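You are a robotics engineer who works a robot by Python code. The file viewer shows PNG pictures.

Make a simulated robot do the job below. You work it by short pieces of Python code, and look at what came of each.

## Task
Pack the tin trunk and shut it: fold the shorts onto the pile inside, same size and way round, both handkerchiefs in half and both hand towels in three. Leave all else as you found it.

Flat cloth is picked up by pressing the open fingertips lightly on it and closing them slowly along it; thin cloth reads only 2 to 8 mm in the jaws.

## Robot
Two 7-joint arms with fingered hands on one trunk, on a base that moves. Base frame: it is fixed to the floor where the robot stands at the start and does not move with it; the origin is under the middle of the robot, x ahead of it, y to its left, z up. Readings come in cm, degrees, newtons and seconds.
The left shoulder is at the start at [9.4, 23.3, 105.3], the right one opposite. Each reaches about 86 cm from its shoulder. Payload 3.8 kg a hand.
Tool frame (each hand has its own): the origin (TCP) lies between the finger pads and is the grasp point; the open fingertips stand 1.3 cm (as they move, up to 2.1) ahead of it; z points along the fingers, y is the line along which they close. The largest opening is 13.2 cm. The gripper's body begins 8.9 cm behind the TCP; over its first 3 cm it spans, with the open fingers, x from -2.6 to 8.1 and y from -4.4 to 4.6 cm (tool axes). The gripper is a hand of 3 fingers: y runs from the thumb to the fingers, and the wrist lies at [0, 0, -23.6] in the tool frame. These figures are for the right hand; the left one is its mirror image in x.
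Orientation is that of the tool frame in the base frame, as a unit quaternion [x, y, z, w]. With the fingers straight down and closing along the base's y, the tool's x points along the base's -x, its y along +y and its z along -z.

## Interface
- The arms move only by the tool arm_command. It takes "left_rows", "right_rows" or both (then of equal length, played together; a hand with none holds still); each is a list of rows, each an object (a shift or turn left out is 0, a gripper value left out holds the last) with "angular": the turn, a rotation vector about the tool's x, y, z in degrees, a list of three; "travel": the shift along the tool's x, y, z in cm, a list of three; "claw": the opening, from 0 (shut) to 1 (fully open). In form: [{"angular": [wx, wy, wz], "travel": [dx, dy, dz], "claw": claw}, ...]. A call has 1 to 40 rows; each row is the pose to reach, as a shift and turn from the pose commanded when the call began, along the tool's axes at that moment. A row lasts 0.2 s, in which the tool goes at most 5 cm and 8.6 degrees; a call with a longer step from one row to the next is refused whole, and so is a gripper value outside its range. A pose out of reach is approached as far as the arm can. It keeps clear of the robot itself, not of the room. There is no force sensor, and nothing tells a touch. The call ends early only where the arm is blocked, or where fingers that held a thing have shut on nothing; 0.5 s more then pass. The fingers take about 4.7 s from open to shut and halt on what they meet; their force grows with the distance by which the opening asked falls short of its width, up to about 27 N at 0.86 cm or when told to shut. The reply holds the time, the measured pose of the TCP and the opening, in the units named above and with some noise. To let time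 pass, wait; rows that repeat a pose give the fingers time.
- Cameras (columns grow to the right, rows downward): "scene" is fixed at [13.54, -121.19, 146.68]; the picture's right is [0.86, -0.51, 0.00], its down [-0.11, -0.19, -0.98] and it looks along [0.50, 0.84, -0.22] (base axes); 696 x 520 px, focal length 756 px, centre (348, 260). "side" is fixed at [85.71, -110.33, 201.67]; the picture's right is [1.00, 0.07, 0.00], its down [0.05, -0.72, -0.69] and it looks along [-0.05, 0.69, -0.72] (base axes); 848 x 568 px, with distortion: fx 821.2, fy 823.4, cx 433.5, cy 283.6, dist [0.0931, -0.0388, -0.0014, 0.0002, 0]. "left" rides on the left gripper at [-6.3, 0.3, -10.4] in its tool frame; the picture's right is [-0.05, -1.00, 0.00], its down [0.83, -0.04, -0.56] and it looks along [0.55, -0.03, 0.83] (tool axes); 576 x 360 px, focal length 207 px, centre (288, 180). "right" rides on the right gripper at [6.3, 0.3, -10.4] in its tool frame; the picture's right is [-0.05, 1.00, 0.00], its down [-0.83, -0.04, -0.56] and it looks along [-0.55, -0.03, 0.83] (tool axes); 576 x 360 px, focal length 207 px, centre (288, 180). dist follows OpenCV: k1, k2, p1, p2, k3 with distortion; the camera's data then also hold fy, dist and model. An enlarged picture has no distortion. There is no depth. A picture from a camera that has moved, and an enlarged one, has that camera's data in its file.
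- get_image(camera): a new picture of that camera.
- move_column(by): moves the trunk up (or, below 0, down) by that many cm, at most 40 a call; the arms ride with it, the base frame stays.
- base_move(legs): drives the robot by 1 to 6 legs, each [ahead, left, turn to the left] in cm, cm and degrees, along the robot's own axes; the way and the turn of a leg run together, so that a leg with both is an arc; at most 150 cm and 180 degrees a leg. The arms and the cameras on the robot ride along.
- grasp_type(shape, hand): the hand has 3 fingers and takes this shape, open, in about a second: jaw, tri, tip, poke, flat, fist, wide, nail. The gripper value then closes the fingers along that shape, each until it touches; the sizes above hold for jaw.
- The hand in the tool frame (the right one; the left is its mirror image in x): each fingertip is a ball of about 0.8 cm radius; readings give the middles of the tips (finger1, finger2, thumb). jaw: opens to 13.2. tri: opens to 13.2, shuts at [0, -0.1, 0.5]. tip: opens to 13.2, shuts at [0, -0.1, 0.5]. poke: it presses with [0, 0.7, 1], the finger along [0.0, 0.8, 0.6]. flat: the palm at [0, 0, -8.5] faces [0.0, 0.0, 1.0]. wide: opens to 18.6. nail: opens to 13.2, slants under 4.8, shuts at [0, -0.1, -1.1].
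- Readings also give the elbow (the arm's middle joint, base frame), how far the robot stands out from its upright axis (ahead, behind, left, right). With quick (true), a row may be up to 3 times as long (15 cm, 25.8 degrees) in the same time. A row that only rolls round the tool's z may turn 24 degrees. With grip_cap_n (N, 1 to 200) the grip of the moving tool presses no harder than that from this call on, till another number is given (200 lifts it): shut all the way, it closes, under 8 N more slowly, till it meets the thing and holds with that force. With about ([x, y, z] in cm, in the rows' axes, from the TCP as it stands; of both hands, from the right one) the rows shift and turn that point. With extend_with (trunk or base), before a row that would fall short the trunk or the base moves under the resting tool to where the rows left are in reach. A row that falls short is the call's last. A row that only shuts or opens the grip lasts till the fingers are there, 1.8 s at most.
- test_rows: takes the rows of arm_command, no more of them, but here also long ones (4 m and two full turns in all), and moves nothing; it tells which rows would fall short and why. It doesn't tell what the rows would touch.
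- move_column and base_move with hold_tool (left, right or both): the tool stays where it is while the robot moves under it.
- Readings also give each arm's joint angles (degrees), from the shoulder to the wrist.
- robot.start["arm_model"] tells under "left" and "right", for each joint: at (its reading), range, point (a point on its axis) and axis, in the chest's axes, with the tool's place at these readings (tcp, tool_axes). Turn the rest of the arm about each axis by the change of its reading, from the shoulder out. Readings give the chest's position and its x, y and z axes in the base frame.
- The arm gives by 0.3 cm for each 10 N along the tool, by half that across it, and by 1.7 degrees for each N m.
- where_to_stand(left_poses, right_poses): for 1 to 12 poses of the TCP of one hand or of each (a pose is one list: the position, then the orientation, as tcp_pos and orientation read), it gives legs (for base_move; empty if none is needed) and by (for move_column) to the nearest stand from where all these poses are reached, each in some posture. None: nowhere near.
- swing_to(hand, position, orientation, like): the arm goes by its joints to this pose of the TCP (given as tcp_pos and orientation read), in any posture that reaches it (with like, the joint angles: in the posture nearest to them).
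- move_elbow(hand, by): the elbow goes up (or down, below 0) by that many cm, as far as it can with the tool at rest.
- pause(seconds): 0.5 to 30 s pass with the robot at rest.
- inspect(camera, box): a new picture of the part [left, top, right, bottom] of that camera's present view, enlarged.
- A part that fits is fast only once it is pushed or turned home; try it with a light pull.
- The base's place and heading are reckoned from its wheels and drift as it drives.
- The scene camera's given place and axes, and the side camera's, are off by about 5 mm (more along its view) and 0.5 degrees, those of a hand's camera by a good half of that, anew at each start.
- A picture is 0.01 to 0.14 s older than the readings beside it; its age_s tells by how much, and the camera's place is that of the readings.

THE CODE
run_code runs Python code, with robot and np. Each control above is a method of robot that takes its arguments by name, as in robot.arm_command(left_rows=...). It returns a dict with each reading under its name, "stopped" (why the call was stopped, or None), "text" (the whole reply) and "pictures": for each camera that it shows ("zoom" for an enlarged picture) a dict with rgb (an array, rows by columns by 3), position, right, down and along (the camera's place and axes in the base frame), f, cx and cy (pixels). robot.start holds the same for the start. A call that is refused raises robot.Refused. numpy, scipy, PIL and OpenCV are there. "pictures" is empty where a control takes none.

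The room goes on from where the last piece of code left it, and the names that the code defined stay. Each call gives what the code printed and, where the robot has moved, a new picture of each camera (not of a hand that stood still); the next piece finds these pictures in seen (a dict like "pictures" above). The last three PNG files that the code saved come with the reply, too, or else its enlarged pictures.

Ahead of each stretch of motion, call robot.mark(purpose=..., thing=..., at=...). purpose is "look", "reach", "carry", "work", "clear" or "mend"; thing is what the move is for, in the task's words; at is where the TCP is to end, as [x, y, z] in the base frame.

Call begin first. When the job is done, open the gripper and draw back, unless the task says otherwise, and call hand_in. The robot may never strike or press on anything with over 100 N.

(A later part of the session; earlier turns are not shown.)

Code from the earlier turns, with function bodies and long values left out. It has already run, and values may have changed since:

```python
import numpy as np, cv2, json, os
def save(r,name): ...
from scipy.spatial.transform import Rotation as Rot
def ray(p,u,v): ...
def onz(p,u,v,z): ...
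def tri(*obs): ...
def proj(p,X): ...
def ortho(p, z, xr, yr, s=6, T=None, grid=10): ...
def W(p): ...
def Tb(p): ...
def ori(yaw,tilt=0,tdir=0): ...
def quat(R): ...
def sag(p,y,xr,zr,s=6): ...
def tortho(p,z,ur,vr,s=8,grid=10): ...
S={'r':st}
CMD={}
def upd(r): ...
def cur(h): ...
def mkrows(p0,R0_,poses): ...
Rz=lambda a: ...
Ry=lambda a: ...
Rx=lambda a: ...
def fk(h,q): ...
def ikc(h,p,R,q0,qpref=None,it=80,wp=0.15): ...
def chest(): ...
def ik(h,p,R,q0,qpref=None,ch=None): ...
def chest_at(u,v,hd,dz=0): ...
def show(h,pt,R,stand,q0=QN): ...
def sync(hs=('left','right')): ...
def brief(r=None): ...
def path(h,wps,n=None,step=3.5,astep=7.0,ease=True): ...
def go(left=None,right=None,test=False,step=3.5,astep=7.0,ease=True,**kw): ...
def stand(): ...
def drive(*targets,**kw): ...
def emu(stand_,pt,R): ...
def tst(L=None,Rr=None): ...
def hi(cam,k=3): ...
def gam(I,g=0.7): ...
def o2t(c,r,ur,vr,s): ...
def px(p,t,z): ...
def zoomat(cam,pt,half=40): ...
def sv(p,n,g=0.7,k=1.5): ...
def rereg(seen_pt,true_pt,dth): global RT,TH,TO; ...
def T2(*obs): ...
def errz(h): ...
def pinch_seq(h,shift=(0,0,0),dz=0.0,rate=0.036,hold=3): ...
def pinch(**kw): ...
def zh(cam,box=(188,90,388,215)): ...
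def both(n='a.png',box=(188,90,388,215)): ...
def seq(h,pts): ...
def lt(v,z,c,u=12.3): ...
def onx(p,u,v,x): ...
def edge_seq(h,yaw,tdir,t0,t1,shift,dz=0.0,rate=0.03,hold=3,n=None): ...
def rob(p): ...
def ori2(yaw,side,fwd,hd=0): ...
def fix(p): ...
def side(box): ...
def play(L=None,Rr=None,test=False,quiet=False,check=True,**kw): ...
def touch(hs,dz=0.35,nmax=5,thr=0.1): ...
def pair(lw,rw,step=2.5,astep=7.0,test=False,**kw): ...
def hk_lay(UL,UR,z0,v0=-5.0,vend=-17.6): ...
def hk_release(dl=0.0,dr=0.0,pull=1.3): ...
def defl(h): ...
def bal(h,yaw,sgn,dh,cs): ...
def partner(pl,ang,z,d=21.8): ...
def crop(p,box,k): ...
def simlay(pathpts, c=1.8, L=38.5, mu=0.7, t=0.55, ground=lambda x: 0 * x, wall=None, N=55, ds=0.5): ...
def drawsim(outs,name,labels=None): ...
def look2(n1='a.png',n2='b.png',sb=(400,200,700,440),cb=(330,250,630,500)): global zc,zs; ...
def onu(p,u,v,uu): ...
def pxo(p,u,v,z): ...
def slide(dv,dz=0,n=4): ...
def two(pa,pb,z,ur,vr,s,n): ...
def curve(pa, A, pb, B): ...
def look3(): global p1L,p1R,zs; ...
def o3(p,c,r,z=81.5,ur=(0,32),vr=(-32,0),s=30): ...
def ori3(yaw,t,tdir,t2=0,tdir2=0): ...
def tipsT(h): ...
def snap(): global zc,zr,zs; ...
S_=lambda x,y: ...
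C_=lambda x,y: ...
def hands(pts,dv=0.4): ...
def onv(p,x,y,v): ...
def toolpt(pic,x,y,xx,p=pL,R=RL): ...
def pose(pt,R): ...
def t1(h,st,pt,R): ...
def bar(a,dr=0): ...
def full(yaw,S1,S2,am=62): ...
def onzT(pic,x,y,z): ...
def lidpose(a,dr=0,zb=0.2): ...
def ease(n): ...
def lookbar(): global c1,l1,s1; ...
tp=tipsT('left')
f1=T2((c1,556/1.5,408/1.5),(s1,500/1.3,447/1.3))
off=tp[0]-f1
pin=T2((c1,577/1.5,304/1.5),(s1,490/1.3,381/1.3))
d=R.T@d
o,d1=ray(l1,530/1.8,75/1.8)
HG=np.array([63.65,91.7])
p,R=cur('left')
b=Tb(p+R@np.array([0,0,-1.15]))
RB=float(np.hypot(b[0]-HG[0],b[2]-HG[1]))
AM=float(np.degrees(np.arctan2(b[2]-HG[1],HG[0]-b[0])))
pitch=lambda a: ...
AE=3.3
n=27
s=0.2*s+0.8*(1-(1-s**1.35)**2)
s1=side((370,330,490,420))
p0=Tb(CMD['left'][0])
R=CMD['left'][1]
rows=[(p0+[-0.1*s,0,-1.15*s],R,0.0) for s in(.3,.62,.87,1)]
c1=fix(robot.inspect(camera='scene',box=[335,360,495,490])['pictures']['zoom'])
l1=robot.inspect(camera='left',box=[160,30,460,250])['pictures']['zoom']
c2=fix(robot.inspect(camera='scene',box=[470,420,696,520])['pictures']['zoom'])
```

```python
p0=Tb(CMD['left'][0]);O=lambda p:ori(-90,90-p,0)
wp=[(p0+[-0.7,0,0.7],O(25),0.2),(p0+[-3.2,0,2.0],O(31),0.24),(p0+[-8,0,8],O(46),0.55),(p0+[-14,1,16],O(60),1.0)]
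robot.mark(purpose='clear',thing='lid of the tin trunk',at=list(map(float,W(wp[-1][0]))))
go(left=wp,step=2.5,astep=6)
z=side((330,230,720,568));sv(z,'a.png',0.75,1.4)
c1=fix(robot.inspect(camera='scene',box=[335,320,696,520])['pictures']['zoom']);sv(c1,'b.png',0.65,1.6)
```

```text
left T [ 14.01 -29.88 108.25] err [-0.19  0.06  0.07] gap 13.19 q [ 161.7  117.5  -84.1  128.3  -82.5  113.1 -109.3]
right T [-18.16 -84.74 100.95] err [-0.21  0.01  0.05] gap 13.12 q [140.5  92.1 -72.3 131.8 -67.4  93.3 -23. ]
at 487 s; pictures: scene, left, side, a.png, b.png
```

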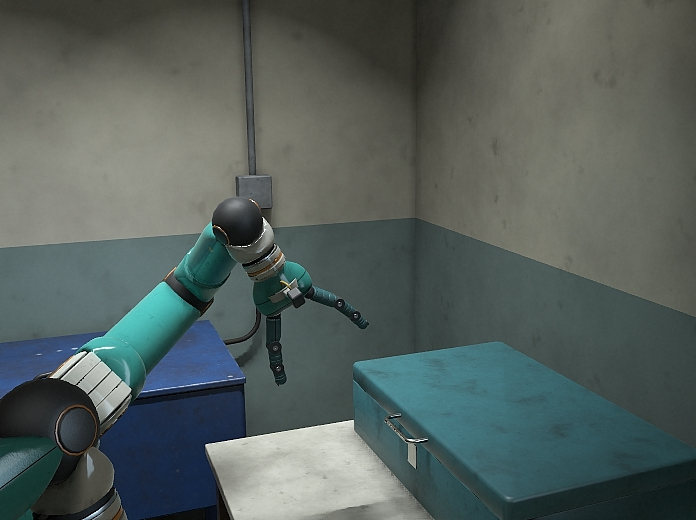

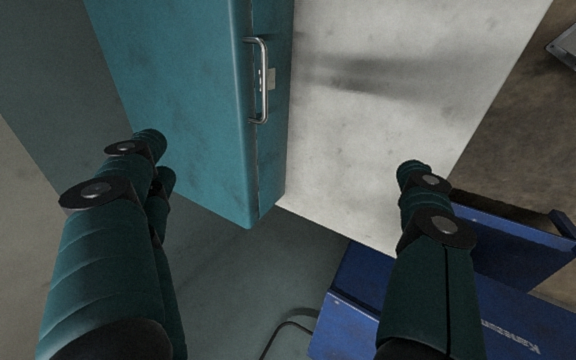

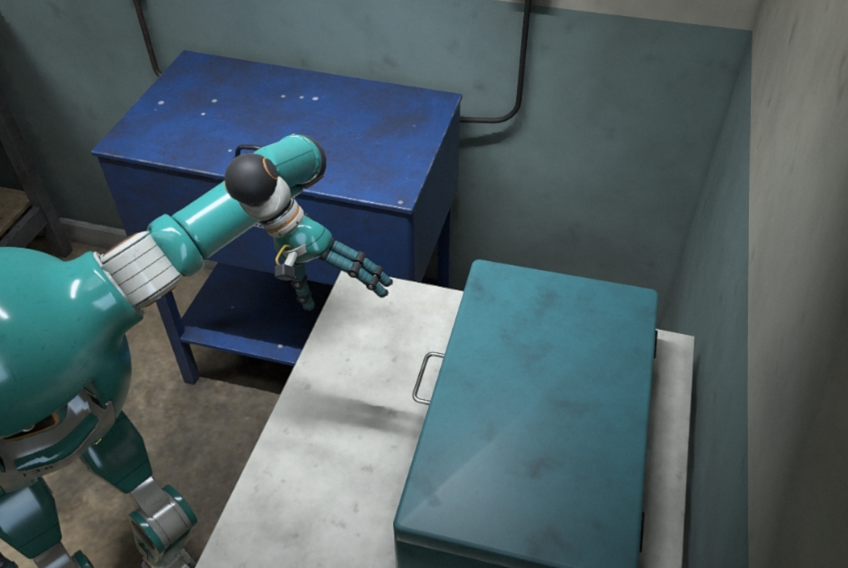

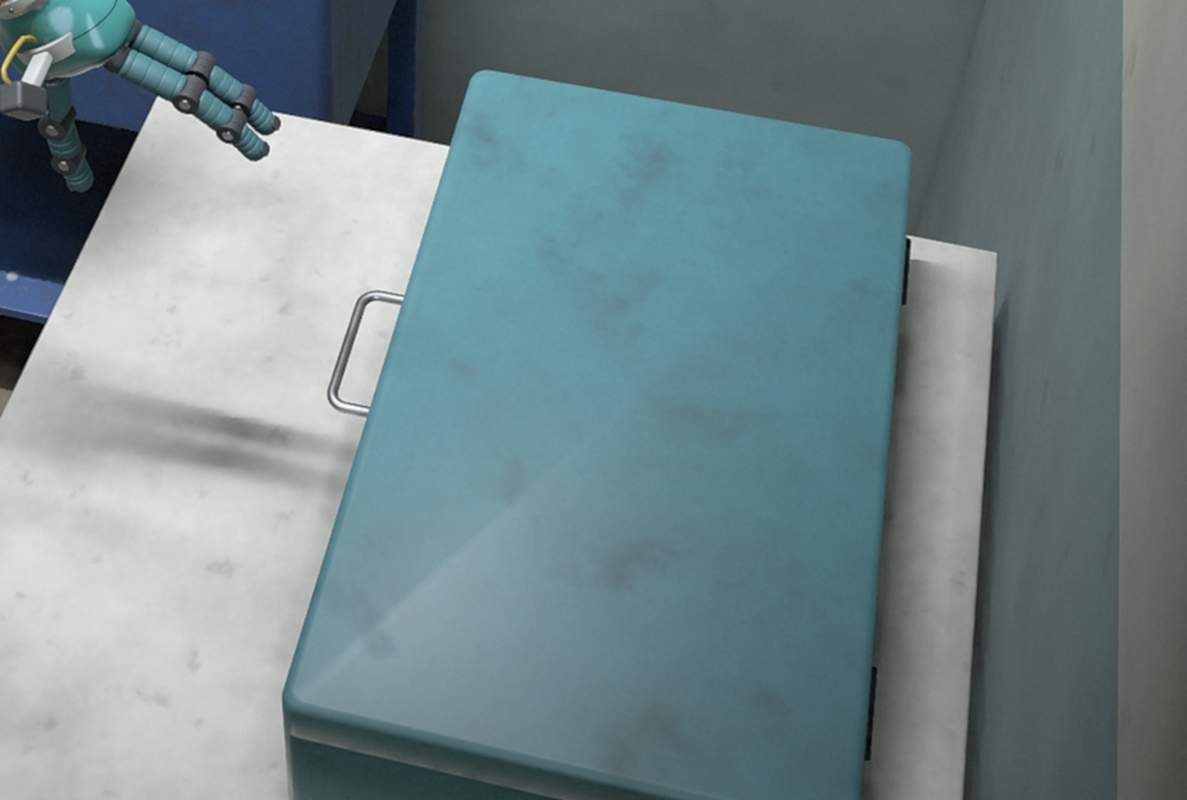

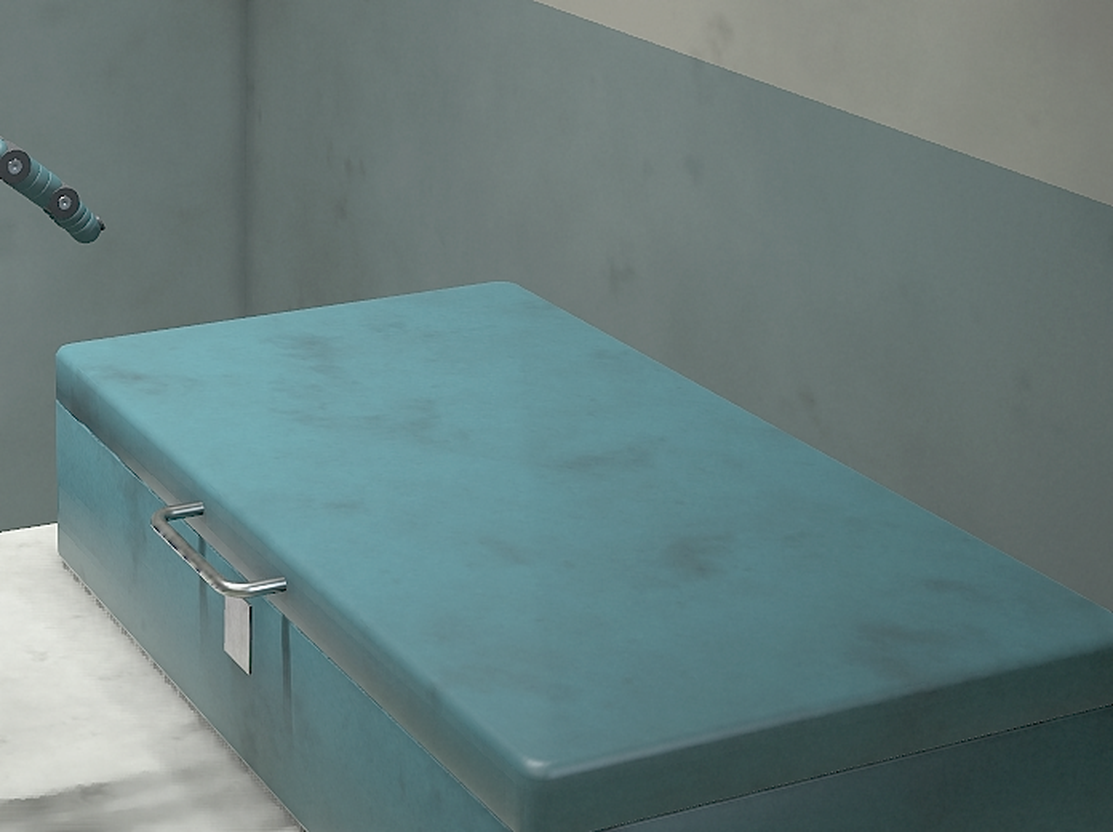

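Request:
hand_in()

```text
Handed in.
```

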